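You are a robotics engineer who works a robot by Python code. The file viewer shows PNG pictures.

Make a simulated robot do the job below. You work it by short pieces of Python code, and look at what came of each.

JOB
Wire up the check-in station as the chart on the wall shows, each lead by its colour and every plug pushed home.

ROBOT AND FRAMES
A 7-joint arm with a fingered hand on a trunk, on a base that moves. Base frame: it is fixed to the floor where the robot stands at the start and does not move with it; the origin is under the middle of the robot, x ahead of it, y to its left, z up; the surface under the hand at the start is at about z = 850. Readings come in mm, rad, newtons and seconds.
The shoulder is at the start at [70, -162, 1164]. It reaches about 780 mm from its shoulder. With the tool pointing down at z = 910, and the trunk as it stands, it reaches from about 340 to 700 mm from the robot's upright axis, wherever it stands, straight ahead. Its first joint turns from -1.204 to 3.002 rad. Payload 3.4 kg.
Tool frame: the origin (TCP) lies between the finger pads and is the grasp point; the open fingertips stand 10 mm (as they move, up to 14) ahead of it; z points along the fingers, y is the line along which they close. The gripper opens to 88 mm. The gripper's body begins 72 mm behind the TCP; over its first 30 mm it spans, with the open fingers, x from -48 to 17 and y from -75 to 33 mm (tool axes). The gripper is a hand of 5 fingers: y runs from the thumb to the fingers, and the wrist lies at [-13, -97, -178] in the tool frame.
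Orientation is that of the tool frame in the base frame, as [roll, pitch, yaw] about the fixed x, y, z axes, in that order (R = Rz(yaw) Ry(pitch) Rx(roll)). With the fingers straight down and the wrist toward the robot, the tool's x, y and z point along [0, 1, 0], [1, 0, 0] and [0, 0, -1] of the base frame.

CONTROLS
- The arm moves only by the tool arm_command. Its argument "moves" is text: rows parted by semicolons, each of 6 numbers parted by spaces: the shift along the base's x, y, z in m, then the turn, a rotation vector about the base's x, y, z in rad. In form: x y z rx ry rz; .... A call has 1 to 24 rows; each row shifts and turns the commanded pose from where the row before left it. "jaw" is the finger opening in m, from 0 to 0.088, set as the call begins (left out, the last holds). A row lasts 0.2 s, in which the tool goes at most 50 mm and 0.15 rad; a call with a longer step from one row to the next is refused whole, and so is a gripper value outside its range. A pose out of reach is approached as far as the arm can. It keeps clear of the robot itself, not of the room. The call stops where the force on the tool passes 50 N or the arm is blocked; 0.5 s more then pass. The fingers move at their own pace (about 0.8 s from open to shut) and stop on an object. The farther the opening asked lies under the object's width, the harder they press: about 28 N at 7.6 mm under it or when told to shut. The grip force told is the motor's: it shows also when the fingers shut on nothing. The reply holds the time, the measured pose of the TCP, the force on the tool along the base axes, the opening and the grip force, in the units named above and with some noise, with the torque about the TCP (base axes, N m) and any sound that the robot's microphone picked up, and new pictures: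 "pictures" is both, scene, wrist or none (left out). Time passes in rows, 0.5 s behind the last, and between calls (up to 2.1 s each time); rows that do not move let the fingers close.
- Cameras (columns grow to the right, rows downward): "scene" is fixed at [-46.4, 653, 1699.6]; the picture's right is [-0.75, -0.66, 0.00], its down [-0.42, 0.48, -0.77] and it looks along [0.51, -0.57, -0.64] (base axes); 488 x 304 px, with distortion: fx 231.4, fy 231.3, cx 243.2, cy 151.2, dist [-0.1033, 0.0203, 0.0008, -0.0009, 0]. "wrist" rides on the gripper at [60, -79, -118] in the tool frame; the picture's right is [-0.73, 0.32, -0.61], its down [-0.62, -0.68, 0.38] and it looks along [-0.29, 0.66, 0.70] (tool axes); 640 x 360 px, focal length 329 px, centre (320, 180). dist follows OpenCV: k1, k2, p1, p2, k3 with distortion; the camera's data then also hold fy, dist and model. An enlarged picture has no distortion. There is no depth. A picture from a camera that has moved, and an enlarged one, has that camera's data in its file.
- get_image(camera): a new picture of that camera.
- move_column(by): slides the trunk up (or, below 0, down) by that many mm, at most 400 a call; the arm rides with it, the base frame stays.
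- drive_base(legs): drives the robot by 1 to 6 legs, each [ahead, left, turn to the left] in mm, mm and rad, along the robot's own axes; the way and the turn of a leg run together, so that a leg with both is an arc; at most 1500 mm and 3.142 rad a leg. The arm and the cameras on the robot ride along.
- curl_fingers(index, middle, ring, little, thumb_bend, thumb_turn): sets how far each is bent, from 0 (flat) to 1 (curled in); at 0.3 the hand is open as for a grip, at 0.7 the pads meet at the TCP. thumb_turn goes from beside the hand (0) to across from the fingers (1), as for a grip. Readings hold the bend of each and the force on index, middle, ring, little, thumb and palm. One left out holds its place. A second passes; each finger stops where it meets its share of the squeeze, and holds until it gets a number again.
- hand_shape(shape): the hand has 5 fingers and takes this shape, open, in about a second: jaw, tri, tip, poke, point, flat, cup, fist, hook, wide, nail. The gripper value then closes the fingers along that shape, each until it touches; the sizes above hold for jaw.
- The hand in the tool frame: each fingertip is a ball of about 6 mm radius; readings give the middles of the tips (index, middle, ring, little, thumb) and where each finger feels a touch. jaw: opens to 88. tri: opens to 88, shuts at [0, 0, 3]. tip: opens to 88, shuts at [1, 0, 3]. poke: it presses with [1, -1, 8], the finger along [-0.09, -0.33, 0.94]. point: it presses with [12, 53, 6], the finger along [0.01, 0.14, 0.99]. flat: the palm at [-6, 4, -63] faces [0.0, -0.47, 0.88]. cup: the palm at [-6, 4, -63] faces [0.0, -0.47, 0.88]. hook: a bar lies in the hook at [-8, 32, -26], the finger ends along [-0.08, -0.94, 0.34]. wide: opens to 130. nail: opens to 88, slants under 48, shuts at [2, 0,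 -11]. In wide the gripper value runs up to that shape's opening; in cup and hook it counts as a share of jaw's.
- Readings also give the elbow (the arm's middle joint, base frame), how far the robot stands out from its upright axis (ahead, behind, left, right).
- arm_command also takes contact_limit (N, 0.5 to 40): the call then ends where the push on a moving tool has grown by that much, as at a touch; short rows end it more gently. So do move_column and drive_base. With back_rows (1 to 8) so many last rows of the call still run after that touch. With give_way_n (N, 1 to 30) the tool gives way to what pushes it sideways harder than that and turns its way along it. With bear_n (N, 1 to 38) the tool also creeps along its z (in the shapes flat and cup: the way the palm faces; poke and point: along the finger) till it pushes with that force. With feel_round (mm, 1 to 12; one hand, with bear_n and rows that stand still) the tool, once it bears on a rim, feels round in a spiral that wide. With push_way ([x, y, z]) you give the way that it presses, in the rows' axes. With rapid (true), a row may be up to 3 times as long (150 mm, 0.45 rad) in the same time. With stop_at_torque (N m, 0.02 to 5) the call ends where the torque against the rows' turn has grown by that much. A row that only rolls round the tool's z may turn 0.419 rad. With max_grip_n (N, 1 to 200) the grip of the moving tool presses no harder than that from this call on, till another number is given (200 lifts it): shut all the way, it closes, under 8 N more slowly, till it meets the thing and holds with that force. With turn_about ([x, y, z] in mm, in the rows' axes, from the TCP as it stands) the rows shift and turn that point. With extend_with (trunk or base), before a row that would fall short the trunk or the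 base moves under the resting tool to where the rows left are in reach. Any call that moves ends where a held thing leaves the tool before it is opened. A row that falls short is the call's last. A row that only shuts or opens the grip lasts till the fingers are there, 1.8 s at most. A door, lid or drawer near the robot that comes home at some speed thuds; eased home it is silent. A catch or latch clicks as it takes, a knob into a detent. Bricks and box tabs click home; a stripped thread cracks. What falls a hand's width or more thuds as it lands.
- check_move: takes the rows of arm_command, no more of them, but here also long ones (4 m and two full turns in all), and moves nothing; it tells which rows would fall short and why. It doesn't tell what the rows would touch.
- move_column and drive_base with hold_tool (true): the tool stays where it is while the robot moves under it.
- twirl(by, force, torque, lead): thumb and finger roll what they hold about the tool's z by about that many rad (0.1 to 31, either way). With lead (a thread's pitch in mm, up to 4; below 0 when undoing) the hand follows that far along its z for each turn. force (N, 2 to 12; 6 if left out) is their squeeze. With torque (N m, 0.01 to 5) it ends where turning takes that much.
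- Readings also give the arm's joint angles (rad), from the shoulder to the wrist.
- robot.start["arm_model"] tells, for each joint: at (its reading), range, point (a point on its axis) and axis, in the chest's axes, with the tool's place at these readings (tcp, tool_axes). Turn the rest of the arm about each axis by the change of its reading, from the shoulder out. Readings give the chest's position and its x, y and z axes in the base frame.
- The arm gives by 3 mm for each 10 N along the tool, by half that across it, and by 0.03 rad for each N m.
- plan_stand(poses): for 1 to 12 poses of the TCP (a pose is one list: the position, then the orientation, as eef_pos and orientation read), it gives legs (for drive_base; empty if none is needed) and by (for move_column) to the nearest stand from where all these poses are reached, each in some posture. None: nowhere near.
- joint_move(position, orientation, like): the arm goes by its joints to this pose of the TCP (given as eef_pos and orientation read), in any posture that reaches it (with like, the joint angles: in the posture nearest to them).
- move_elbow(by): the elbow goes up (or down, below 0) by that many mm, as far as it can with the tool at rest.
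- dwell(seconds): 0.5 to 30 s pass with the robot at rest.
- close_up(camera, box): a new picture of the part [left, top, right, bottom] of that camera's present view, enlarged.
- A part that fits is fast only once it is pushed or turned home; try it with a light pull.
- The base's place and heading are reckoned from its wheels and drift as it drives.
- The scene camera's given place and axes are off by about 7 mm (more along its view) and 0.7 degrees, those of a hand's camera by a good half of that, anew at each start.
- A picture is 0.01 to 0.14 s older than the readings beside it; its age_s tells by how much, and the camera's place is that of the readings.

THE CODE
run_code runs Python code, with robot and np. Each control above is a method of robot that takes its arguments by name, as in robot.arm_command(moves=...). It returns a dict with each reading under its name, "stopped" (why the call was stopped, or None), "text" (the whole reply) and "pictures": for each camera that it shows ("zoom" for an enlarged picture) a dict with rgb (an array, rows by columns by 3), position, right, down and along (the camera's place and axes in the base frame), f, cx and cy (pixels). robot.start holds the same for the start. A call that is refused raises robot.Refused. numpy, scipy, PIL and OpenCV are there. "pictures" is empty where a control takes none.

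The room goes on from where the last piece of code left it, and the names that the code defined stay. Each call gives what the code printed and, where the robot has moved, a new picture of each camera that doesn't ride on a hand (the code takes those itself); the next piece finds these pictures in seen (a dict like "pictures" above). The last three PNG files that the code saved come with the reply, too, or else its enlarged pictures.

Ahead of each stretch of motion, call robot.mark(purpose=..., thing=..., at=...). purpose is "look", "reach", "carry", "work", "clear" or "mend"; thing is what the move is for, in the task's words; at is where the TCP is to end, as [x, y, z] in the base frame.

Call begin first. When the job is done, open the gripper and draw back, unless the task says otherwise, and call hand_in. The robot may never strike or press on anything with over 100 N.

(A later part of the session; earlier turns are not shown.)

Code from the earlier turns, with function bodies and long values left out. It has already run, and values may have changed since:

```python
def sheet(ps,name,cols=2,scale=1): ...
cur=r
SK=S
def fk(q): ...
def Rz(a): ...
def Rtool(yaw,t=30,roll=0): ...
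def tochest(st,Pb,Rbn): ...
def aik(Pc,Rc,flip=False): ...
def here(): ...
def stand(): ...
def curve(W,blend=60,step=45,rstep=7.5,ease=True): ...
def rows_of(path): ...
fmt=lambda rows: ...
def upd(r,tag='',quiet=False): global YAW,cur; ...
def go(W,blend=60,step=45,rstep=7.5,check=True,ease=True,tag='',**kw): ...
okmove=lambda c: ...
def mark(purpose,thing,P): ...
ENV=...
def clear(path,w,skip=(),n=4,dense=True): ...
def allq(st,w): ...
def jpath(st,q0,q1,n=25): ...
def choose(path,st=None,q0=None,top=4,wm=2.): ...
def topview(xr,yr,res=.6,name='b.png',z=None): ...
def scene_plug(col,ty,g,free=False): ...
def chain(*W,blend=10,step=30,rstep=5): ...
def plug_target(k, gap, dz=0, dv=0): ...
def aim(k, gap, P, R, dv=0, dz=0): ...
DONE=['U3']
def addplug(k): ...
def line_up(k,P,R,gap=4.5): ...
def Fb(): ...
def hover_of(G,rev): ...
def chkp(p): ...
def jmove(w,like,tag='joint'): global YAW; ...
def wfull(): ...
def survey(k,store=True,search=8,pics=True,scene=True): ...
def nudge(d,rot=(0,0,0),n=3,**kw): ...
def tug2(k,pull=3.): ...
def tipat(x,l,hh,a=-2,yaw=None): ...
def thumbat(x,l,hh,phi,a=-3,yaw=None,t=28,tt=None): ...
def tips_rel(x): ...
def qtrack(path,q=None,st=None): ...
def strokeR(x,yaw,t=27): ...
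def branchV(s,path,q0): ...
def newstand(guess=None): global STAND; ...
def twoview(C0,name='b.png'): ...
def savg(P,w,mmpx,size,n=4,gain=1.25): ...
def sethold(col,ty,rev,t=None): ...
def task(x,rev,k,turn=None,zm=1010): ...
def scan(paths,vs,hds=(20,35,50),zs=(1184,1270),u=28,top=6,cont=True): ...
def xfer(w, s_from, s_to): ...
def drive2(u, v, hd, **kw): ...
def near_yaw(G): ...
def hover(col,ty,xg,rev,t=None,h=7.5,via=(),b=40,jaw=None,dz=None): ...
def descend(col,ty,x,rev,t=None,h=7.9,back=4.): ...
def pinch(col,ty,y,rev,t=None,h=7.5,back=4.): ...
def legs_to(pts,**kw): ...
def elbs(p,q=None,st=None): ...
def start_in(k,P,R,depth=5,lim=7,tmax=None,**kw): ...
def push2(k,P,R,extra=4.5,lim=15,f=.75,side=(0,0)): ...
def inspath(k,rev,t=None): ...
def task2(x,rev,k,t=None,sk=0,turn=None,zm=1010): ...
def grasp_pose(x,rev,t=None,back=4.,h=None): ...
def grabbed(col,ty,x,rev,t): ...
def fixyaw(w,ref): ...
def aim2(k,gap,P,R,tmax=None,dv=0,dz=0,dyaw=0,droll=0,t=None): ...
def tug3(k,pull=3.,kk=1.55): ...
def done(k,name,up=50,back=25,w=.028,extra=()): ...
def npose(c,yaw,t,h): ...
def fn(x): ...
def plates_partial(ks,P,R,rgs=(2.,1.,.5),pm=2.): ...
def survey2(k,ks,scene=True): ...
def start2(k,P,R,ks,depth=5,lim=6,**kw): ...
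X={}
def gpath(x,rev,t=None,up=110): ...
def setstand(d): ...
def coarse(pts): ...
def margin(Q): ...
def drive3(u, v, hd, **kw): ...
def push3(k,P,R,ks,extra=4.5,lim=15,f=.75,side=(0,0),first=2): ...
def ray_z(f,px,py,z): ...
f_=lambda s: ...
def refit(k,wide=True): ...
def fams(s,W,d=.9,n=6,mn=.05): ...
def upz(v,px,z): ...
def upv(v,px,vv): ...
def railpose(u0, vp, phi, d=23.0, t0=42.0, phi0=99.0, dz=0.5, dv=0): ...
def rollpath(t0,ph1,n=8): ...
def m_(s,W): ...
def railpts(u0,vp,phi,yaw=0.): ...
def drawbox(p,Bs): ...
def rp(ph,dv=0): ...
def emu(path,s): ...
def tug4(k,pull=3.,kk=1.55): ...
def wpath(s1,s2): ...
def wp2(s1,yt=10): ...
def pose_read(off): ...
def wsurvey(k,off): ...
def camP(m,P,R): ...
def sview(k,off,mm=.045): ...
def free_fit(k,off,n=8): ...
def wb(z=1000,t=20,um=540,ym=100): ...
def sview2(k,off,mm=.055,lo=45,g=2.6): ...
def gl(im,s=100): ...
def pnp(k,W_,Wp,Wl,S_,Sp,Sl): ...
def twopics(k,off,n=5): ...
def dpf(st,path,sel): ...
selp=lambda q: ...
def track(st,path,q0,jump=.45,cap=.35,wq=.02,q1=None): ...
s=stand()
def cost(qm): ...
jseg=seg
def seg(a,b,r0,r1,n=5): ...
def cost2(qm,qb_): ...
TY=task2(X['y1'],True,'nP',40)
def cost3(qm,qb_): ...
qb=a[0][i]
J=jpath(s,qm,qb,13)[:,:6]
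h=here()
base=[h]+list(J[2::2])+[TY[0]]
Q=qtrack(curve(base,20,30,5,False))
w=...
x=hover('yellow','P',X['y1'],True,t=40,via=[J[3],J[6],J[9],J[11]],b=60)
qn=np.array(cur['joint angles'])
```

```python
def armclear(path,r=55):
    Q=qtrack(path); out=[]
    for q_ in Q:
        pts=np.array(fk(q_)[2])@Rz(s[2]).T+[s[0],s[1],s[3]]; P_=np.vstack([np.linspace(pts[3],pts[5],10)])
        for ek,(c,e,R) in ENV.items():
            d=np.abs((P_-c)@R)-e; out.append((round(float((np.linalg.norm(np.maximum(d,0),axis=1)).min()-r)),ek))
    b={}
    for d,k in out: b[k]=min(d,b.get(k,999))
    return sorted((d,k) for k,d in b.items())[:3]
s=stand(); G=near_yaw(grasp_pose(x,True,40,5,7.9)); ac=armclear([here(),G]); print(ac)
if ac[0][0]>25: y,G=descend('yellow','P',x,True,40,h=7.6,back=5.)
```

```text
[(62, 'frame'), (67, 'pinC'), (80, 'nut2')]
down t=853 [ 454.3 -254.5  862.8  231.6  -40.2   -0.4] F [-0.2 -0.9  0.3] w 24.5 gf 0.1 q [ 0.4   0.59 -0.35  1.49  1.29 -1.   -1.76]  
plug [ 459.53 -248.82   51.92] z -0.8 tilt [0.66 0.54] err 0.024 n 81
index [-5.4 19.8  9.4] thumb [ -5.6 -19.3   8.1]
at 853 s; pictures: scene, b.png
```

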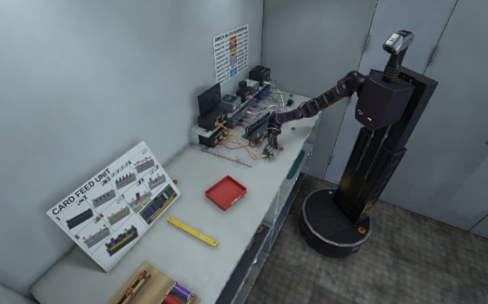

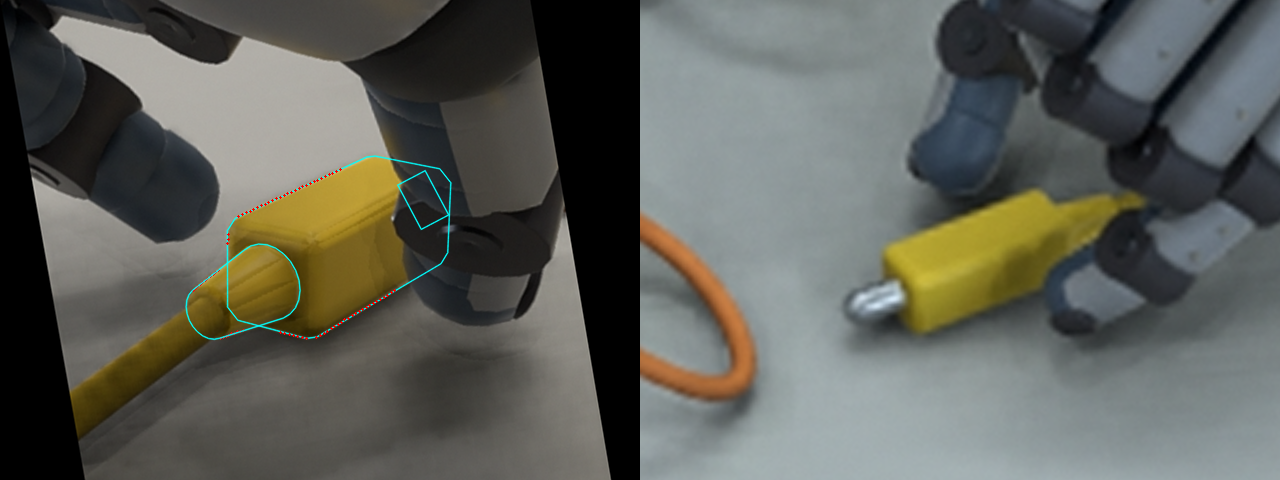

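```python
pinch('yellow','P',y,True,40,h=7.0,back=4.5)
```

```text
grip t=855 [ 454.5 -256.1  859.4  231.6  -40.2   -0.4] F [-0.7 -0.3  0.6] w 5.9 gf 17.6 q [ 0.4   0.58 -0.35  1.47  1.29 -0.99 -1.77]  mean force: [-0.15, -0.12, 0.45] | touch: [[1.0, 6.4, 2.7], -, -, -, [-0.6, -4.4, 2.0]]
in hand: ball [-5.66  0.15  1.45] rpy [-5.65  0.26  2.32] scale 0.9 sd [0.69 0.36 0.24 0.87 0.84 1.31] err 0.024 n 59
in hand: ball [-5.57  0.15  1.44] rpy [-5.82  0.52  2.72] scale 0.9 sd [0.71 0.36 0.2  0.86 0.78 1.34] err 0.021 n 59
[1.1, 8.6, 2.5] [-0.6, -8.5, 2.2]
at 855 s; pictures: scene, b.png
```

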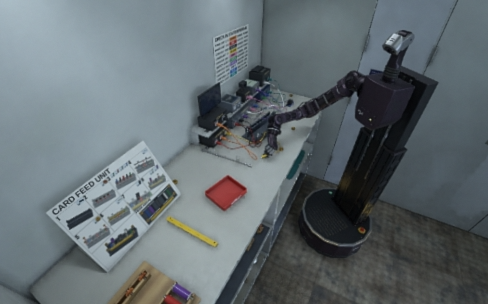

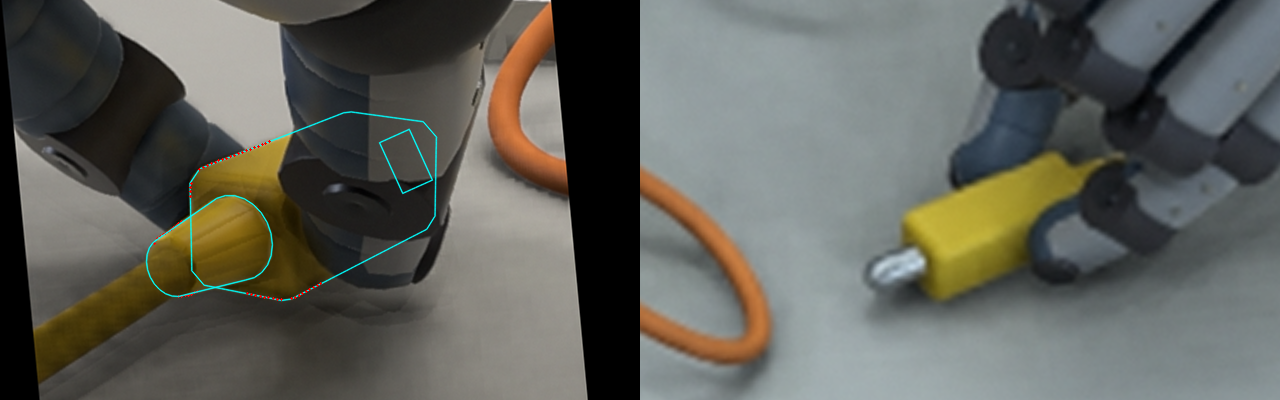

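```python
h=here(); E_=plug_target('nP',20,26); print(E_.round(1))
W=[h+[2,-3,45,0,0,0],np.r_[490,-320,990,218,-40,0],np.r_[600,-435,1025,188,-40,0],E_]
p=curve([h]+W,50,40,7); print(chkp(np.vstack([p,plug_target('nP',-13)])),clear(p[3:],10,n=3),armclear(p))
mark('carry','yellow plug',plug_target('nP',-9.5))
go(W,blend=50,step=40,rstep=7,tag='carry')
P,R=survey('nP',search=8)
topview((280,800),(-760,-120),.8,'a.png');
```

```text
[ 703.7 -455.4 1001.4  177.3  -40.4   -5.8]
every row is in reach [(41.4, 'itip', 'upper'), (42.5, 'ttip', 'upper'), (44.3, 'index', 'upper')] [(58, 'frame'), (65, 'pinC'), (79, 'nut2')]
carry t=858 [ 703.2 -455.2 1001.3  177.6  -40.5   -5.5] F [0.4 0.  0.7] w 5.0 gf 17.6 q [ 0.43  0.91  0.05  1.35  1.05 -0.93 -1.14]  touch: [[0.7, 5.8, 3.2], -, -, -, [0.5, -4.9, 3.0]]
in hand: ball [-6.33 -0.19  1.56] rpy [ 1.11 -2.81 -1.98] scale 1.0 sd [0.74 0.36 0.2  0.95 1.   1.53] err 0.027 n 73
plates ['nP']
hand by picture - by reading [-1.45  1.   -0.1 ] [-0.18 -0.02  0.23] rms 1.5
nose - socket [-21.55  -0.85  26.75] plug rpy [ 6.41 -3.37 -4.26]
tips [1.1, 8.6, 2.5] [0.6, -9.0, 2.7]
at 859 s; pictures: scene, b.png, a.png
```

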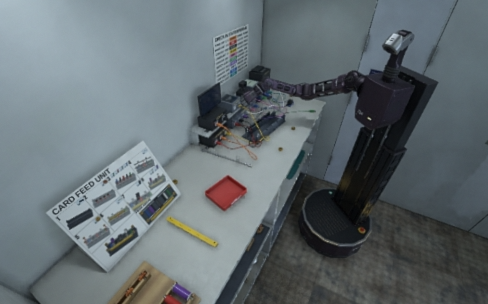

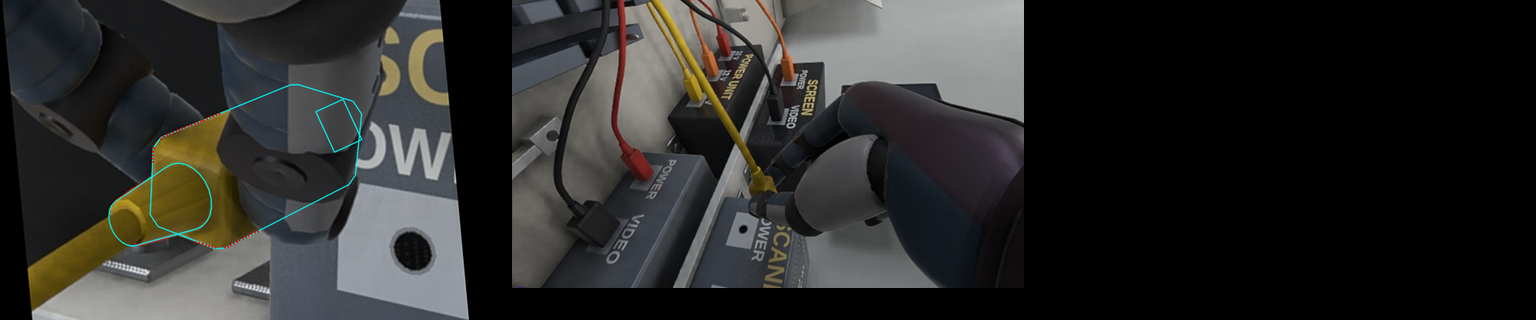

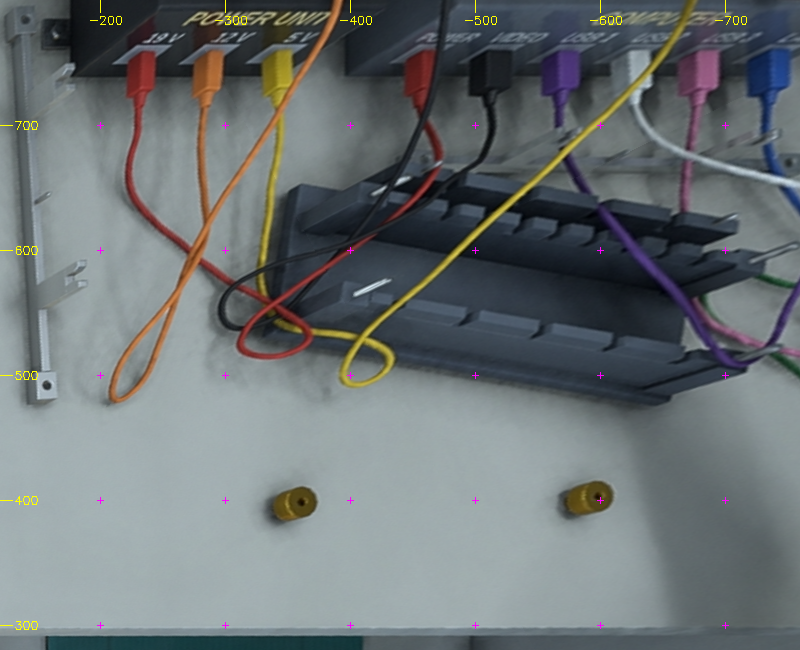

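```python
A=aim('nP',4.5,P,R); print(A.round(1),clear([aim('nP',-9.5,P,R)],6,n=2))
P,R=line_up('nP',P,R)
```

```text
[ 720.4 -456.3  976.3  181.8  -37.2    0.9] [(7.0, 'curl', 'upper'), (11.2, 'ttip', 'upper')]
line up t=860 [ 720.6 -454.7  975.9  181.4  -37.4    0.5] F [ 0.4 -0.4 -0.2] w 5.0 gf 17.9 q [ 0.61  0.89 -0.07  1.11  1.1  -1.   -1.35]  touch: [[1.0, 6.2, 3.5], -, -, -, [-0.2, -6.2, 3.3]]
in hand: ball [-5.49  0.33  1.09] rpy [-1.31 -2.09  1.75] scale 0.4 sd [0.64 0.36 0.27 0.88 0.98 1.29] err 0.017 n 65
plates []
hand by picture - by reading [ 1.7  -0.44 -0.18] [-0.23 -0.06  0.01] rms 0.0
nose - socket [-1.67  1.42 -0.32] plug rpy [-1.98  0.49  3.17]
joint: change [-0.27  0.05  0.   -0.1   0.54  1.1 ] scale 0.2 grow 0.04 dP [-0.1   0.01 -0.1 ] n 61 34
nose - socket [-2.07  1.92 -0.66] plug rpy [-2.09  1.04  4.26]
tips [1.1, 8.6, 2.5] [0.0, -8.6, 3.2]
at 860 s; pictures: scene, b.png
```

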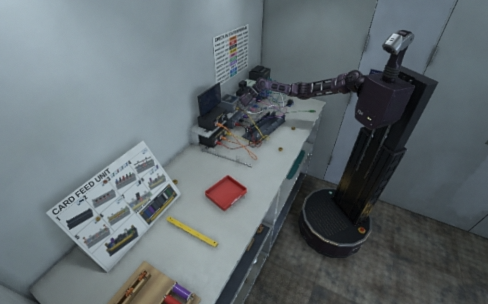

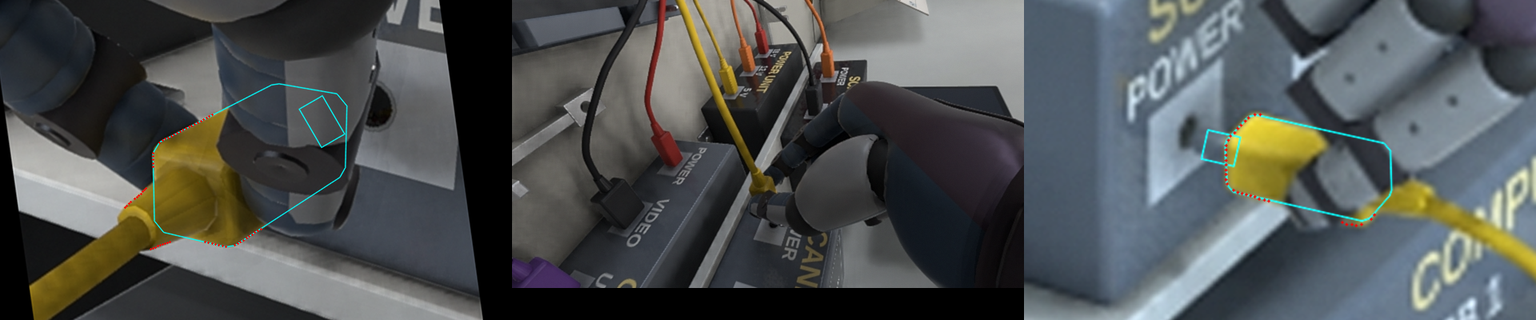

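```python
P,R=survey2('nP',['nP'])
sheet([savg(SK['nP']-[14,0,0],20,.07,(900,560),5)],'a.png',1)
```

```text
in hand: ball [-5.75  0.09  1.24] rpy [-1.46 -1.57  2.8 ] scale 0.7 sd [0.73 0.36 0.26 0.85 0.93 1.27] err 0.015 n 62
plates [[9, 24, 13, 0]] hand-reading [-0.21  0.25  0.13] [-0.4  -0.08  0.1 ] sd [0.52 0.25 0.21]
nose - socket [-3.38  2.92 -0.48] plug rpy [-1.91  1.06  4.22]
joint: change [ 0.56 -0.02  0.02 -0.05 -1.19 -1.72] scale 0.8 grow 0.05 dP [0.04 0.01 0.01] n 66 36
nose - socket [-2.73  2.25  0.07] plug rpy [-1.94 -0.17  2.52]
tips [1.1, 8.6, 2.5] [0.0, -8.6, 3.2]
at 860 s; pictures: b.png, a.png
```

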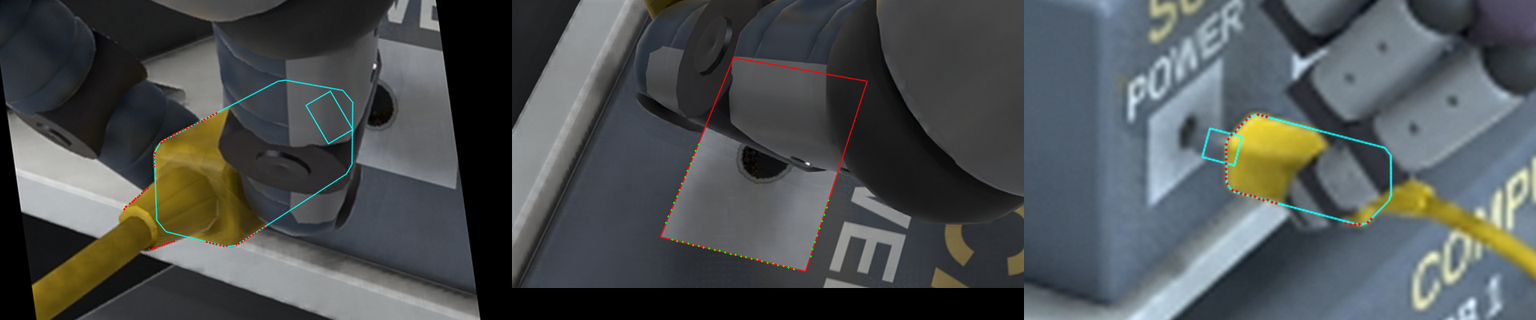

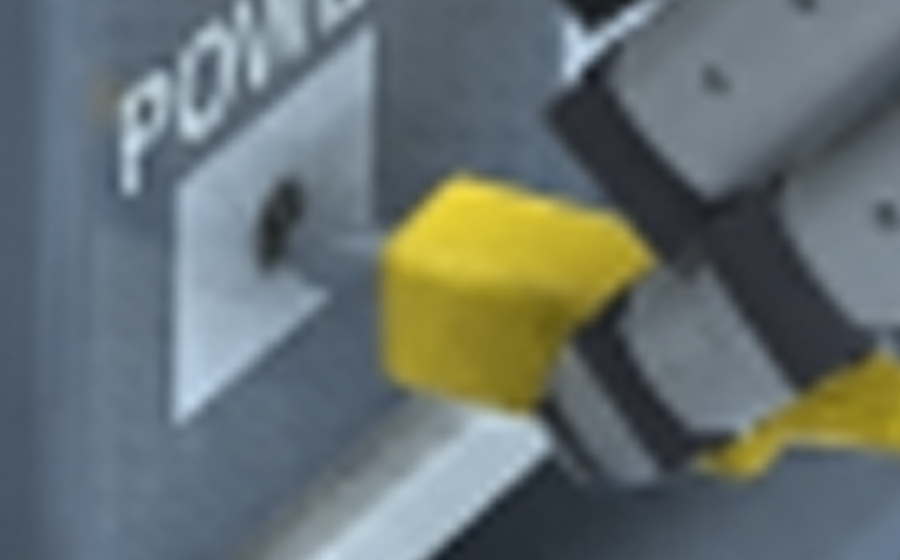

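```python
P,R=start2('nP',P,R,['nP'],depth=3.5,lim=5,droll=-1.5)
```

```text
nose - socket [-2.73  2.25  0.07] plug rpy [-1.94 -0.17  2.52]
start t=862 [ 726.1 -456.5  976.1  179.1  -36.9   -2.8] F [-1.7  2.  -1. ] w 5.5 gf 17.9 q [ 0.61  0.88 -0.04  1.09  1.12 -0.97 -1.33]  touch: [[0.4, 6.0, 3.4], -, -, -, [1.2, -5.7, 2.6]]
in hand: ball [-5.01  0.21  1.66] rpy [-1.49  0.14  2.6 ] scale 0.8 sd [0.68 0.36 0.26 0.84 0.83 1.23] err 0.011 n 66
plates [[4, 24, 10, 0]] hand-reading [-1.07  0.92  0.98] [-0.34 -0.07  0.06] sd [0.64 0.3  0.26]
nose - socket [ 0.29  0.51 -0.41] plug rpy [1.36 3.17 1.86]
joint: change [ 0.76  0.2  -0.13  0.21 -0.9  -1.35] scale 1.1 grow 0.08 dP [ 0.04  0.03 -0.01] n 67 37
nose - socket [ 1.1   0.19 -0.21] plug rpy [1.54 2.28 0.49]
tips [1.1, 8.6, 2.5] [-0.2, -8.8, 2.2]
at 862 s; pictures: scene, b.png
```

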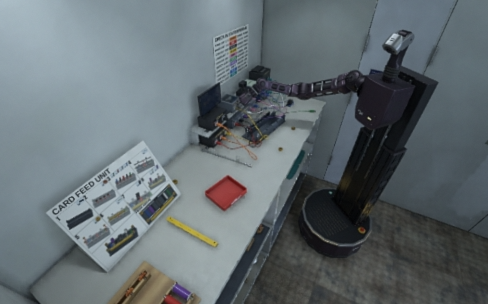

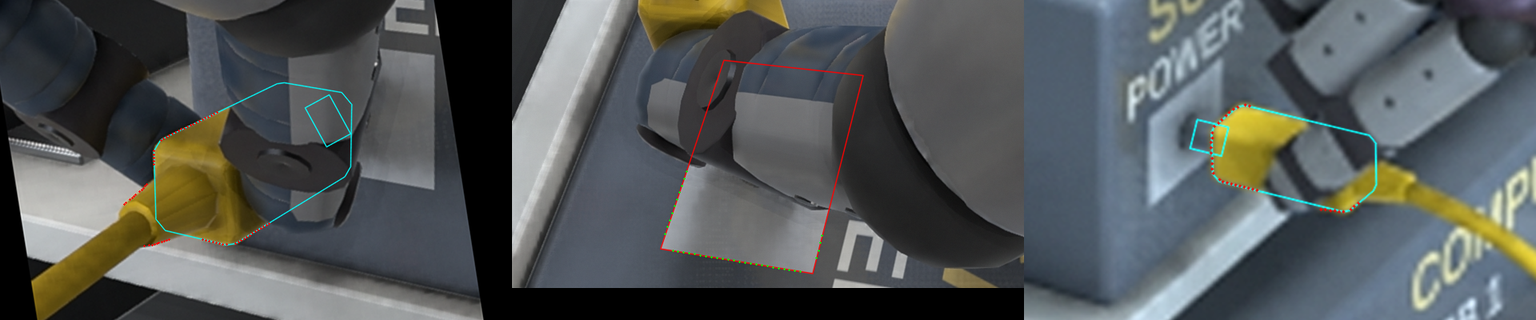

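```python
a=savg(SK['nP']-[14,0,0],20,.1,(640,400),4)
P,R=push3('nP',P,R,['nP'],extra=5,lim=12,side=(.3,0))
sheet([a,savg(SK['nP']-[14,0,0],20,.1,(640,400),4)],'a.png',2); print(cur['text'][-300:] if 'click' in cur['text'] or 'sound' in cur['text'] else '')
```

```text
nose - socket [ 1.1   0.19 -0.21] plug rpy [1.54 2.28 0.49]
lat [ 0.48 -0.78] d 13.1
push t=864 [ 735.5 -455.5  975.8  179.3  -36.9   -2.8] F [-11.2   1.    1.3] w 6.1 gf 17.4 q [ 0.68  0.86 -0.06  0.97  1.14 -0.97 -1.41]  touch: [[0.7, 6.6, 2.0], -, -, -, [1.2, -6.1, 2.2]] | heard: snap
in hand: ball [-3.97  0.03  1.02] rpy [ 0.63 -3.49  2.24] scale 0.1 sd [0.66 0.36 0.24 0.84 0.87 1.09] err 0.013 n 76
plates [[0, 24, 6, 0]] hand-reading [-0.59  0.6  -0.64] [-0.09 -0.02  0.01] sd [1.66 0.82 0.77]
nose - socket [ 8.13  0.78 -0.57] plug rpy [ 3.46 -0.46  1.46]
joint: change [ 0.78  0.11 -0.09  0.09 -1.56 -1.85] scale 0.3 grow 0.05 dP [ 0.03  0.02 -0.01] n 80 31
nose - socket [ 8.93  0.12 -0.04] plug rpy [ 3.58 -1.97 -0.44]
tips [1.1, 8.6, 2.5] [2.5, -9.6, 2.0]
at 864 s; pictures: scene, b.png, a.png
```

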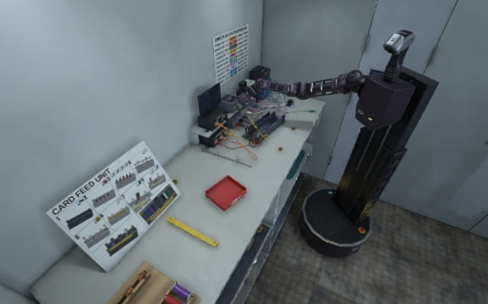

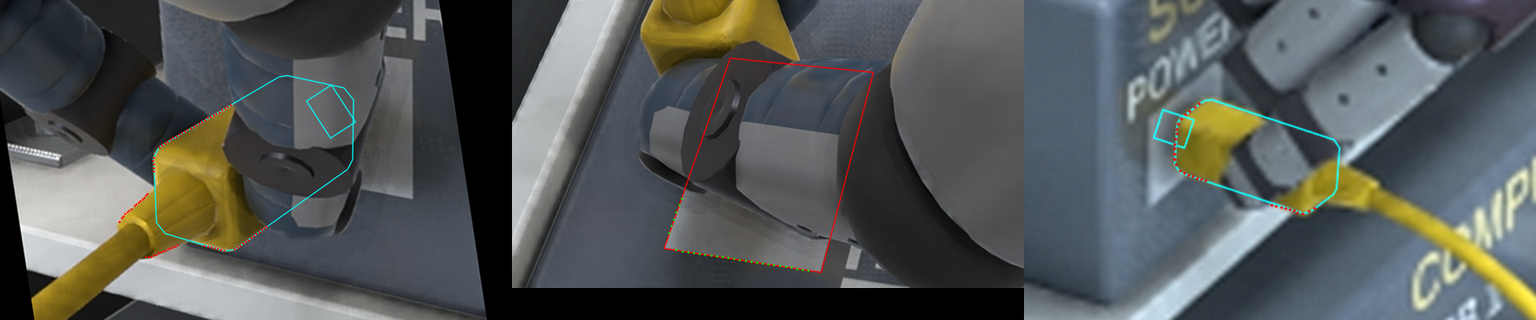

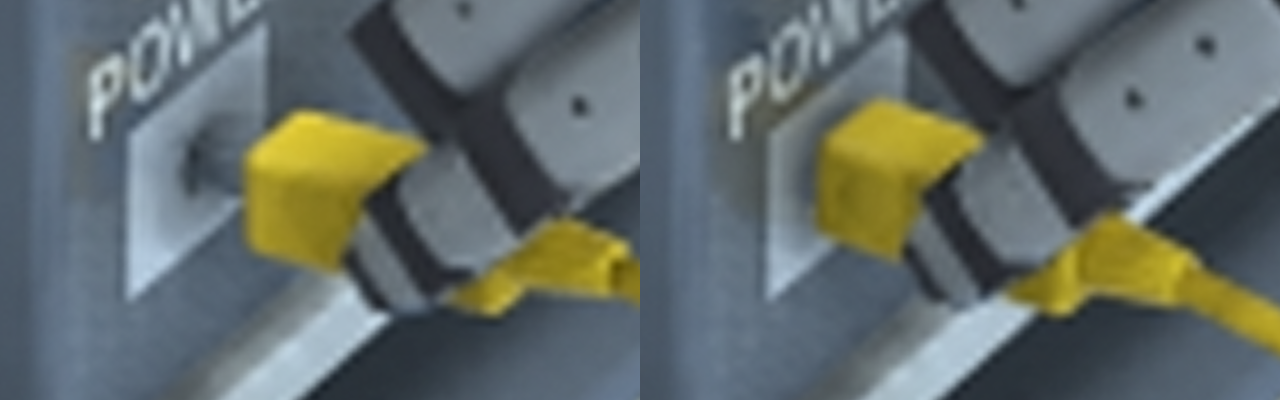

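```python
mark('work','yellow plug',here()+[-7,0,0,0,0,0])
a=savg(SK['nP']-[14,0,0],20,.1,(640,400),4)
F=Fb(); d=(-F[0]+2.5)/1.9
upd(robot.arm_command(moves=fmt(nudge([-d,0,0],n=3))),'pull'); F=Fb(); print(F)
if F[0]<1.0: upd(robot.arm_command(moves=fmt(nudge([-(2.8-F[0])/2.2,0,0],n=1))),'pull'); print(Fb())
sheet([a,savg(SK['nP']-[14,0,0],20,.1,(640,400),4)],'a.png',2)
```

```text
pull t=865 [ 735.  -455.1  975.   179.   -37.1   -2.8] F [-1.7  1.1  1.1] w 5.6 gf 17.7 q [ 0.64  0.87 -0.05  1.03  1.13 -0.96 -1.37]  touch: [[1.5, 6.1, 3.4], -, -, -, [-0.7, -6.8, 1.7]]
[-1.71  1.08  1.1 ]
pull t=865 [ 733.2 -455.8  974.   178.9  -37.    -2.6] F [3.3 0.9 1.1] w 5.6 gf 17.9 q [ 0.63  0.87 -0.04  1.04  1.12 -0.96 -1.36]  touch: [[0.7, 6.0, 2.9], -, -, -, [-0.4, -5.4, 1.8]]
[3.27 0.95 1.1 ]
at 865 s; pictures: scene, a.png
```

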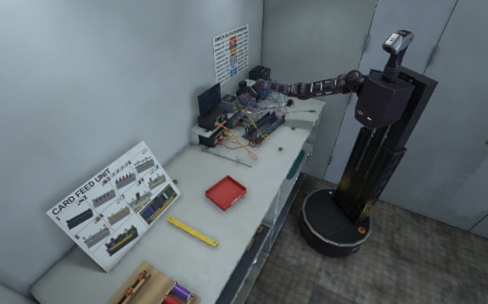

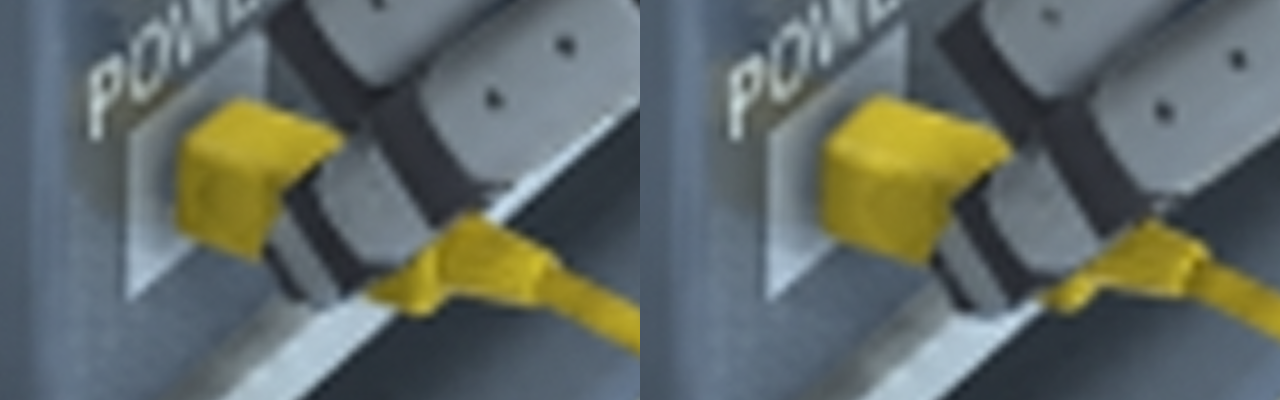

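```python
xs,ims_,e_,n_=scene_plug('green','L',X['G1']); print(xs,e_,n_)
h=here(); s=stand(); qn=np.array(cur['joint angles'])
G=grasp_pose(X['G1'],True,40,4.5,7.6); I=inspath('nL',True,40)
rel=[h+[-1,0,14,0,0,0],h+[-30,0,55,0,0,0]]
go_=[np.r_[600,-600,1050,140,-40,0],np.r_[430,-800,1000,60,-40,0],hover_of(G,True),G]
back=[G+[10,5,60,0,0,0],np.r_[480,-810,1020,60,-40,0],np.r_[600,-720,1060,120,-40,0],np.r_[650,-570,1045,170,-40,0],*I]
full=curve([h]+rel+go_+back,30,30,6,False)
r=track(s,full,qn,jump=.45); print(round(r[0],1),r[2].min().round(2))
for w,q_,m_2,e_ in list(zip(full,*r[1:]))[::4]: print(w.round(),q_.round(1),round(m_2,2),e_.round())
print(chkp(curve([h]+rel+go_,30,45,7.8,False))[:200]); print(chkp(full)[:250]); print(clear(full[4:-3],20,n=3))
```

```text
[ 354.76 -862.48 -151.79] 0.06908372479483668 58
11.4 0.18
[ 733. -456.  974.  179.  -37.   -3.] [ 0.6  0.9 -0.   1.   1.1 -1.  -1.4] 0.45 [ 394. -660. 1083.]
[ 670. -502. 1036.  166.  -38.   -2.] [ 0.3  1.4 -0.3  1.6  1.  -0.7 -0.4] 0.68 [ 382. -781. 1182.]
[ 608. -589. 1048.  143.  -40.   -0.] [ 0.2  1.9 -0.6  2.1  0.6 -0.8  0.8] 0.45 [ 352. -806. 1319.]
[ 555. -653. 1037.  119.  -40.    0.] [ 0.   2.1 -0.7  2.3  0.6 -1.1  1.3] 0.26 [ 347. -779. 1369.]
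[ 505. -712. 1022.   95.  -40.    0.] [-0.2  2.2 -0.7  2.3  0.7 -1.2  1.7] 0.19 [ 355. -733. 1398.]
[ 454. -771. 1007.   71.  -40.    0.] [-0.3  2.3 -0.8  2.3  0.9 -1.1  2. ] 0.2 [ 362. -708. 1404.]
[ 403. -823.  962.   48.  -40.    0.] [-0.5  2.2 -0.8  2.2  1.2 -1.1  2.2] 0.31 [ 384. -712. 1367.]
[ 361. -859.  875.   28.  -40.    0.] [-0.7  1.9 -0.7  2.   1.3 -1.1  2.3] 0.36 [ 396. -755. 1281.]
[ 419. -835.  965.   42.  -40.    0.] [-0.5  2.2 -0.8  2.1  1.3 -1.   2.1] 0.36 [ 383. -715. 1367.]
[ 492. -801. 1024.   66.  -40.    0.] [-0.2  2.3 -0.8  2.1  1.1 -1.1  1.8] 0.29 [ 351. -733. 1405.]
[ 540. -765. 1040.   90.  -40.    0.] [-0.   2.2 -0.9  2.1  0.8 -1.1  1.5] 0.33 [ 333. -771. 1397.]
[ 587. -729. 1056.  114.  -40.    0.] [ 0.3  2.1 -0.9  2.1  0.6 -0.9  1.1] 0.42 [ 316. -811. 1375.]
[ 618. -667. 1055.  138.  -40.    0.] [ 0.6  2.  -1.   2.   0.6 -0.7  0.6] 0.51 [ 317. -840. 1321.]
[ 641. -596. 1048.  161.  -40.    0.] [ 0.5  1.9 -0.9  1.8  0.9 -0.4  0.1] 0.67 [ 341. -826. 1298.]
[ 701. -516. 1011.  179.  -40.    0.] [ 0.3  1.3 -0.2  1.4  1.4 -0.7 -1.1] 0.69 [ 382. -768. 1150.]
every row is in reach
every row is in reach
[(40.5, 'curl', 'table'), (58.8, 'cam', 'table'), (60.6, 'cam', 'frame')]
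at 865 s; pictures: scene, 4083_zoom.png
```

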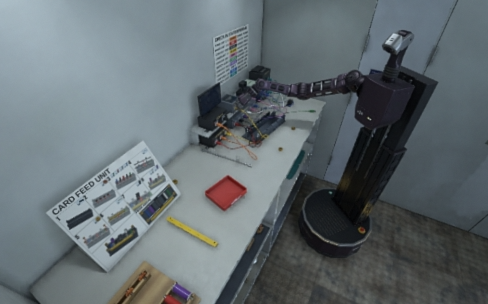

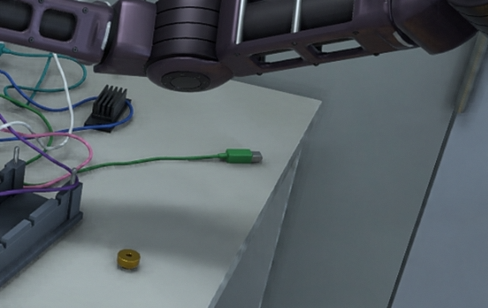

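```python
h=here(); Hv=hover_of(G,True)
W1=[h+[-1,0,14,0,0,0],h+[-30,0,55,0,0,0],np.r_[640,-570,1050,160,-40,0]]
W2=[np.r_[595,-720,1055,115,-40,0],np.r_[470,-815,1010,60,-40,0],Hv+[0,0,25,0,0,0],Hv]
p=curve([h]+W1+W2,[10,25,60,60,60,15],40,7.5); print(len(p),chkp(np.vstack([p,G])),clear(p[3:],29,n=2))
n1=int(np.argmin(np.linalg.norm(p[:,:3]-W1[-1][:3],axis=1)))
p1=np.vstack([p[0],p[0]+[-.5,0,8,0,0,0],p[1:n1+1]]) if np.linalg.norm(p[1,:3]-p[0,:3])>12 else p[:n1+1]; print(p1.round())
mark('clear','yellow plug',W1[-1])
rows=[np.zeros(6)]*2+rows_of(p1); c=robot.check_move(moves=fmt(rows))['text']; assert okmove(c),c
upd(robot.arm_command(moves=fmt(rows),jaw=.029),'release'); DONE.append('nP'); addplug('nP')
a=wfull(); b=savg(SK['nP']-[14,0,0],20,.1,(640,360),3); sheet([a,b],'a.png',2)
x=hover('green','L',X['G1'],True,t=40,via=W2[:-1],b=[60,60,15])
qn=np.array(cur['joint angles']); print(x, jpath(s,qn,qn)[0,6:9].round())
```

```text
26 every row is in reach [(59.1, 'itip', 'upper'), (62.4, 'index', 'upper')]
[[ 733. -456.  974.  179.  -37.   -3.]
 [ 733. -456.  982.  179.  -37.   -3.]
 [ 730. -456.  991.  179.  -37.   -3.]
 [ 707. -459. 1022.  178.  -37.   -3.]
 [ 685. -488. 1035.  174.  -38.   -2.]
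 [ 667. -522. 1041.  168.  -39.   -1.]
 [ 649. -556. 1047.  162.  -39.   -0.]]
release t=868 [ 648.  -555.6 1047.5  161.9  -39.4   -0.9] F [ 0.3  0.5 -0.5] w 28.4 gf 0.0 q [-0.03  1.03  0.48  1.82  0.84 -1.19 -0.66]  
would fall short: row 8, 9, 10, 11, 12, 13, 14, 15, 16, 17, 18 (row 8: joint 1, 6 at its end (1 is at the shoulder); short by 23.0 mm and 0.14 rad; an [(68.1, 'curl', 'table'), (76.5, 'cam', 'frame')] [(26.1, 'curl', 'table'), (44.4, 'cam', 'table')]
Traceback (most recent call last):
  File "code552", line 11, in <module>
    x=hover('green','L',X['G1'],True,t=40,via=W2[:-1],b=[60,60,15])
  File "code205", line 6, in hover
    p=curve([here()]+W,b,45,7.8); c=chkp(np.vstack([p,G])); print(c[:150],clear(p[1:],29,n=2),clear([G],29,n=2)); assert okmove(c)
                                                                                                                         ~~~~~~^^^
AssertionError
at 868 s; pictures: scene, a.png
```

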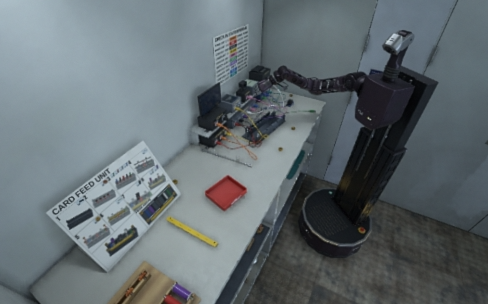

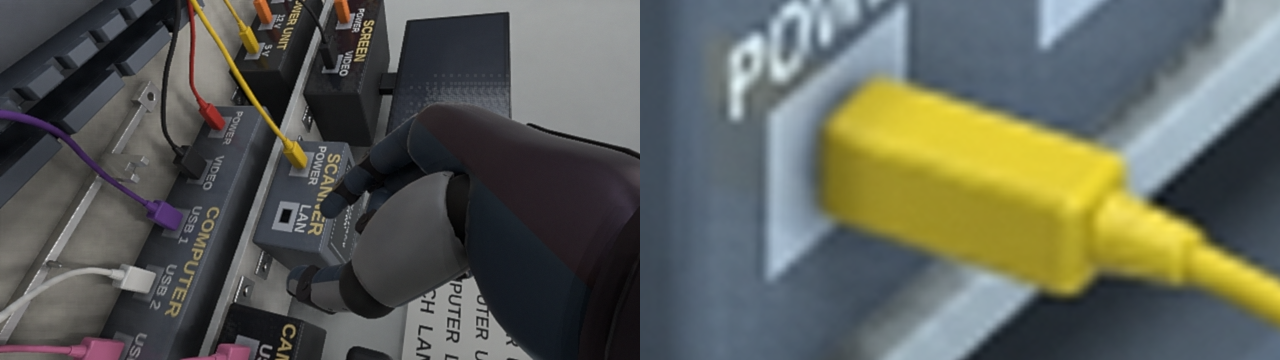

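```python
h=here(); qn=np.array(cur['joint angles']); print(jpath(s,qn,qn)[0,6:9].round())
a=aik(*tochest(s,h[:3],Rtool(*h[3:])),False); el=a[2]@Rz(s[2]).T+[s[0],s[1],s[3]]
for i in range(0,len(el),max(1,len(el)//40)):
    if el[i][1]<-600: print(a[0][i].round(1),round(a[1][i],2),el[i].round())
for vs in (W2[:2],[np.r_[600,-600,1050,140,-40,0],np.r_[430,-800,1000,60,-40,0]],[np.r_[560,-680,1020,120,-30,0],np.r_[430,-800,980,60,-30,0]],[np.r_[590,-700,1030,130,-25,15],np.r_[450,-810,980,60,-30,15]]):
    print(chkp(curve([h]+list(vs)+[Hv,G],50,45,7.8,False))[:110],'|',chkp(curve([h]+list(vs)+[Hv,G]+back,30,45,7.8,False))[:60])
```

```text
[ 343. -776. 1079.]
[ 2.5  0.6  2.5  1.8 -0.9 -0.6  2.7] 0.09 [ 374. -618. 1411.]
[-0.6  2.4 -0.6  1.8 -0.9 -0.5  2.6] 0.12 [ 374. -647. 1409.]
[-0.5  2.4 -0.6  1.8 -0.8 -0.4  2.4] 0.2 [ 373. -675. 1403.]
[-0.4  2.3 -0.5  1.8 -0.6 -0.3  2.1] 0.29 [ 372. -702. 1393.]
[-0.3  2.2 -0.5  1.8 -0.3 -0.3  1.7] 0.38 [ 371. -727. 1380.]
[-0.2  2.1 -0.5  1.8  0.1 -0.2  1.2] 0.47 [ 369. -750. 1363.]
[-0.1  2.  -0.5  1.8  0.5 -0.3  0.8] 0.56 [ 367. -771. 1343.]
[-0.   1.9 -0.5  1.8  0.7 -0.3  0.4] 0.65 [ 365. -788. 1321.]
[ 0.2  1.8 -0.5  1.8  0.8 -0.4  0.2] 0.7 [ 362. -802. 1296.]
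[ 0.4  1.7 -0.7  1.8  0.9 -0.5  0. ] 0.7 [ 360. -813. 1270.]
[ 1.   1.7 -1.2  1.8  1.  -0.6 -0.1] 0.7 [ 357. -820. 1242.]
[ 1.9  1.7 -2.   1.8  1.  -0.7 -0.2] 0.58 [ 354. -823. 1214.]
[-0.7  1.4  0.7  1.8  1.  -0.8 -0.3] 0.46 [ 352. -822. 1185.]
[-0.4  1.3  0.5  1.8  0.9 -0.9 -0.4] 0.52 [ 349. -817. 1157.]
[-0.3  1.2  0.5  1.8  0.9 -1.  -0.5] 0.43 [ 347. -808. 1130.]
[-0.1  1.1  0.5  1.8  0.9 -1.1 -0.6] 0.33 [ 345. -796. 1105.]
[-0.   1.   0.5  1.8  0.9 -1.2 -0.7] 0.24 [ 342. -780. 1081.]
[ 0.   0.9  0.5  1.8  0.8 -1.3 -0.7] 0.16 [ 341. -760. 1060.]
[ 0.1  0.9  0.5  1.8  0.8 -1.3 -0.8] 0.07 [ 339. -738. 1042.]
[ 0.2  0.8  0.6  1.8  0.7 -1.4 -0.9] -0.0 [ 338. -714. 1027.]
[ 0.3  0.7  0.6  1.8  0.6 -1.5 -1. ] -0.08 [ 337. -688. 1015.]
[ 0.4  0.6  0.7  1.8  0.6 -1.6 -1.1] -0.14 [ 336. -661. 1007.]
[ 0.4  0.5  0.7  1.8  0.5 -1.6 -1.2] -0.2 [ 336. -632. 1003.]
[ 0.5  0.5  0.8  1.8  0.4 -1.7 -1.3] -0.25 [ 337. -604. 1003.]
would fall short: row 7, 8, 9, 10, 11, 12, 13, 14, 15, 16, 17 (row 7: joint 1, 6 at its end (1 is at the shoul | would fall short: row 4, 5, 6, 7, 8, 9, 10, 11, 12, 13, 14, 
would fall short: row 6, 7, 8, 9, 10, 11, 12, 13, 14, 15, 16, 17 (row 6: joint 1, 6 at its end (1 is at the sh | would fall short: row 4, 5, 6, 7, 8, 9, 10, 11, 12, 13, 14, 
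would fall short: row 8, 9, 10, 11, 12, 13, 14, 15, 16, 17, 18 (row 8: joint 1, 6 at its end (1 is at the shou | would fall short: row 5, 6, 7, 8, 9, 10, 11, 12, 13, 14, 15,
would fall short: row 7, 8, 9, 10, 11, 12, 13, 14, 15, 16, 17, 18, 19 (row 7: joint 1, 6 at its end (1 is at t | would fall short: row 4, 5, 6, 7, 8, 9, 10, 11, 12, 13, 14,
at 868 s; pictures: scene
```

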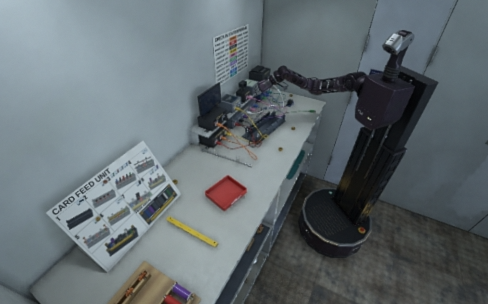

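```python
for PHg in (Hv+[0,0,60,0,0,0],np.r_[470,-815,1010,60,-40,0],np.r_[560,-745,1050,100,-40,0]):
    print(PHg.round()); oG=choose(chain(PHg,Hv,G,*back),q0=qn,top=5)
```

```text
[ 360. -860.  963.   28.  -40.    0.]
0 [-0.23  2.13 -1.08  2.14  1.36 -1.1   2.15] m 0.28 dq 2.8 off 153 zmin 896 elb z 1078 v -798 [(-11.8, 'itip', 'frame')]
1 [ 1.86  0.5   2.15  2.14  1.93 -0.07  2.02] m 0.22 dq 2.7 off 512 zmin 964 elb z 1074 v -776 [(38.3, 'itip', 'wall')]
2 [ 2.51  0.86  2.18  2.14  1.45 -0.78  2.22] m 0.22 dq 2.9 off 558 zmin 964 elb z 1078 v -776 [(-1.3, 'itip', 'wall')]
3 [1.26 0.22 1.89 2.14 1.66 0.65 2.58] m 0.22 dq 3.2 off 453 zmin 963 elb z 1041 v -776 [(77.7, 'itip', 'wall')]
[ 470 -815 1010   60  -40    0]
0 [-0.21  2.24 -0.88  2.13  1.11 -1.13  1.85] m 0.28 dq 2.5 off 123 zmin 953 elb z 1078 v -797 [(30.3, 'itip', 'pinB')]
1 [1.84 0.24 2.01 2.13 2.63 0.21 1.04] m 0.21 dq 1.9 off 480 zmin 1011 elb z 1062 v -776 [(80.6, 'itip', 'wall')]
2 [1.58 0.14 1.85 2.13 2.07 0.45 1.76] m 0.21 dq 2.4 off 447 zmin 1010 elb z 1048 v -776 [(95.2, 'itip', 'upper')]
3 [ 2.62  0.72  2.29  2.13  1.15 -0.84  2.01] m 0.21 dq 2.7 off 529 zmin 1011 elb z 1078 v -776 [(7.6, 'itip', 'wall')]
4 [0.9  0.09 1.42 2.13 2.03 1.16 2.25] m 0.21 dq 2.9 off 390 zmin 1010 elb z 1007 v -776 [(95.2, 'itip', 'upper')]
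[ 560 -745 1050  100  -40    0]
0 [ 0.32  2.1  -0.93  2.13  0.72 -1.15  1.22] m 0.27 dq 1.9 off 105 zmin 1036 elb z 1078 v -817 [(95.2, 'itip', 'upper')]
1 [1.87 0.13 1.89 2.13 2.57 0.7  0.67] m 0.21 dq 1.9 off 476 zmin 1049 elb z 1056 v -776 [(93.8, 'itip', 'wall')]
2 [1.26 0.06 1.48 2.13 2.42 1.15 1.38] m 0.21 dq 2.3 off 411 zmin 1049 elb z 1029 v -776 [(95.2, 'itip', 'upper')]
3 [ 2.69  0.6   2.28  2.13  0.52 -0.66  2.02] m 0.21 dq 2.7 off 518 zmin 1040 elb z 1078 v -776 [(10.7, 'itip', 'wall')]
4 [ 2.34  0.36  2.16  2.13  0.03 -0.53  2.81] m 0.19 dq 3.5 off 459 zmin 1049 elb z 1073 v -776 [(60.5, 'itip', 'wall')]
at 868 s; pictures: none, as the robot has not moved
```

```python
mark('reach','green plug',G)
jmove(np.r_[560,-745,1050,100,-40,0],oG[0])
h=here(); qn=np.array(cur['joint angles']); print(jpath(s,qn,qn)[0,6:9].round())
vs=[np.r_[470,-815,1010,60,-40,0]]
c1=chkp(curve([h]+vs+[Hv,G],50,45,7.8,False)); c2=chkp(curve([h]+vs+[Hv,G]+back,30,45,7.8,False)); print(c1[:120],'|',c2[:120])
w0=wfull()
if okmove(c1) and okmove(c2):
    x=hover('green','L',X['G1'],True,t=40,via=vs+[Hv+[8,4,25,0,0,0]],b=[60,15]); print(x)
sheet([w0],'a.png',1)
```

```text
joint t=872 [ 560.3 -744.7 1049.5  100.   -39.9   -0. ] F [0.8 0.4 0. ] w 28.4 gf 0.1 q [ 0.34  2.09 -0.93  2.14  0.73 -1.16  1.2 ]  
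[ 317. -819. 1361.]
every row is in reach | every row is in reach
every row is in reach [(68.1, 'curl', 'table'), (76.5, 'cam', 'frame')] [(26.1, 'curl', 'table'), (44.4, 'cam', 'table')]
hover t=875 [ 359.9 -859.1  903.1   28.1  -40.2    0.1] F [-0.1 -0.2  0. ] w 28.4 gf 0.1 q [-0.3   1.93 -0.99  2.03  1.27 -1.18  2.23]  
plug [ 353.62 -862.01 -154.4 ] z -2.8 tilt [-0.95 -0.82] err 0.050 n 170
moved by [-1.31  0.51 -2.63]
[ 353.62 -862.01 -154.4 ]
at 875 s; pictures: scene, b.png, a.png
```

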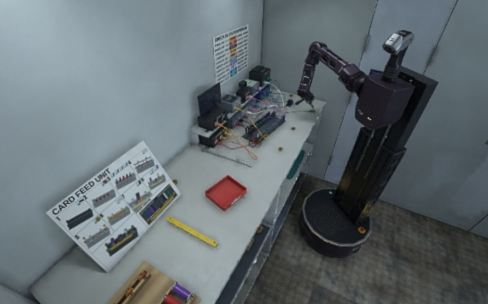

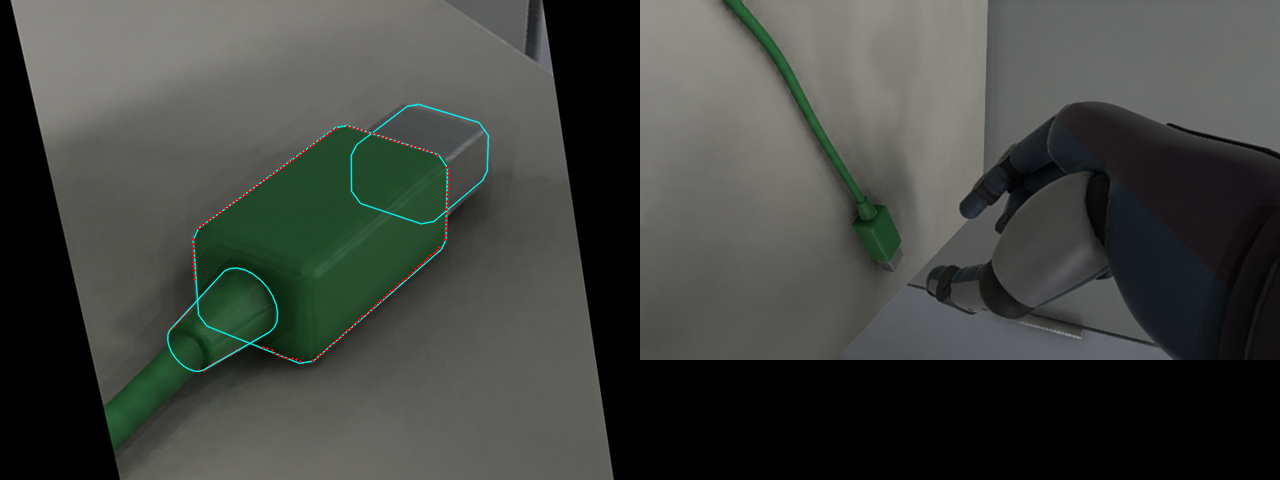

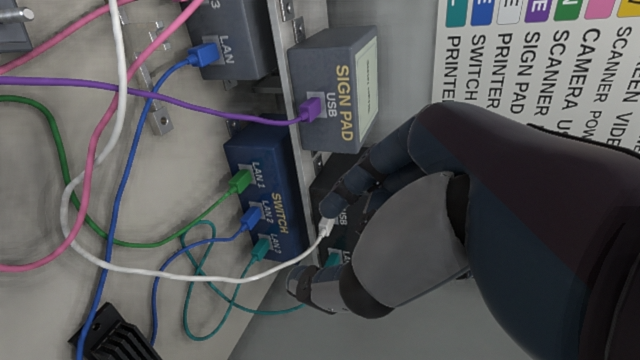

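```python
y,G=descend('green','L',x,True,40,h=8.0,back=5.)
```

```text
down t=876 [ 358.5 -860.7  863.1   25.7  -39.9   -0.2] F [-0.4 -0.1 -0.2] w 28.4 gf 0.0 q [-0.32  1.78 -0.95  1.92  1.24 -1.23  2.24]  
plug [ 354.34 -862.37 -154.03] z -1.9 tilt [ 0.1  -0.19] err 0.047 n 90
index [-1.8 21.4  8.4] thumb [ -1.5 -20.6   9.4]
at 876 s; pictures: scene, b.png
```

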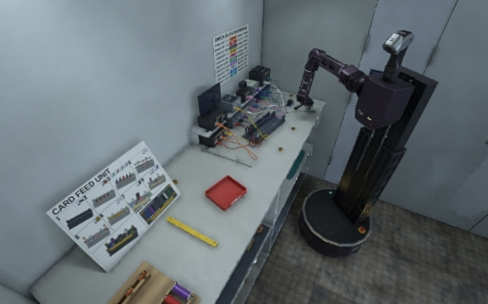

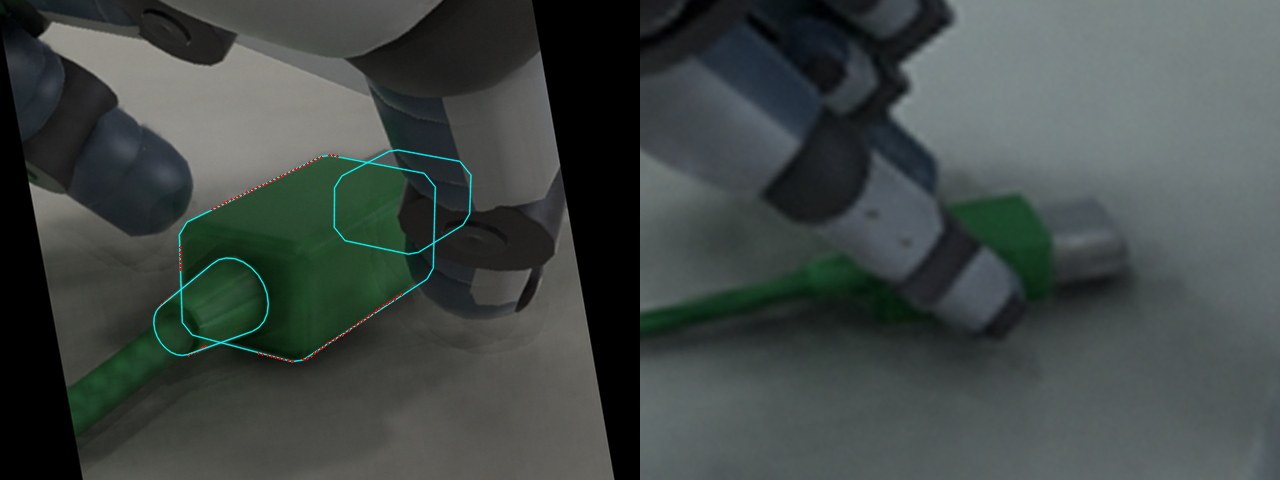

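```python
pinch('green','L',y,True,40,h=7.6,back=5.3)
```

```text
grip t=877 [ 360.9 -858.8  859.1   25.8  -39.8   -0.2] F [-1.4  0.1  3.1] w 10.4 gf 7.7 q [-0.32  1.76 -0.93  1.9   1.24 -1.25  2.24]  mean force: [0.03, 0.1, 1.14] | touch: [[1.4, 7.2, 4.6], -, -, -, [-0.3, -10.8, 2.4]]
in hand: ball [-4.02  0.06  1.21] rpy [-2.41 -0.47  1.41] scale -1.0 sd [0.62 0.36 0.24 0.67 0.55 0.84] err 0.030 n 78
in hand: ball [-4.39 -0.11  1.31] rpy [-2.59 -0.84  0.95] scale -0.7 sd [0.68 0.36 0.23 0.75 0.81 1.25] err 0.034 n 75
[1.4, 9.6, 2.1] [-1.5, -14.8, 1.9]
at 877 s; pictures: scene, b.png
```

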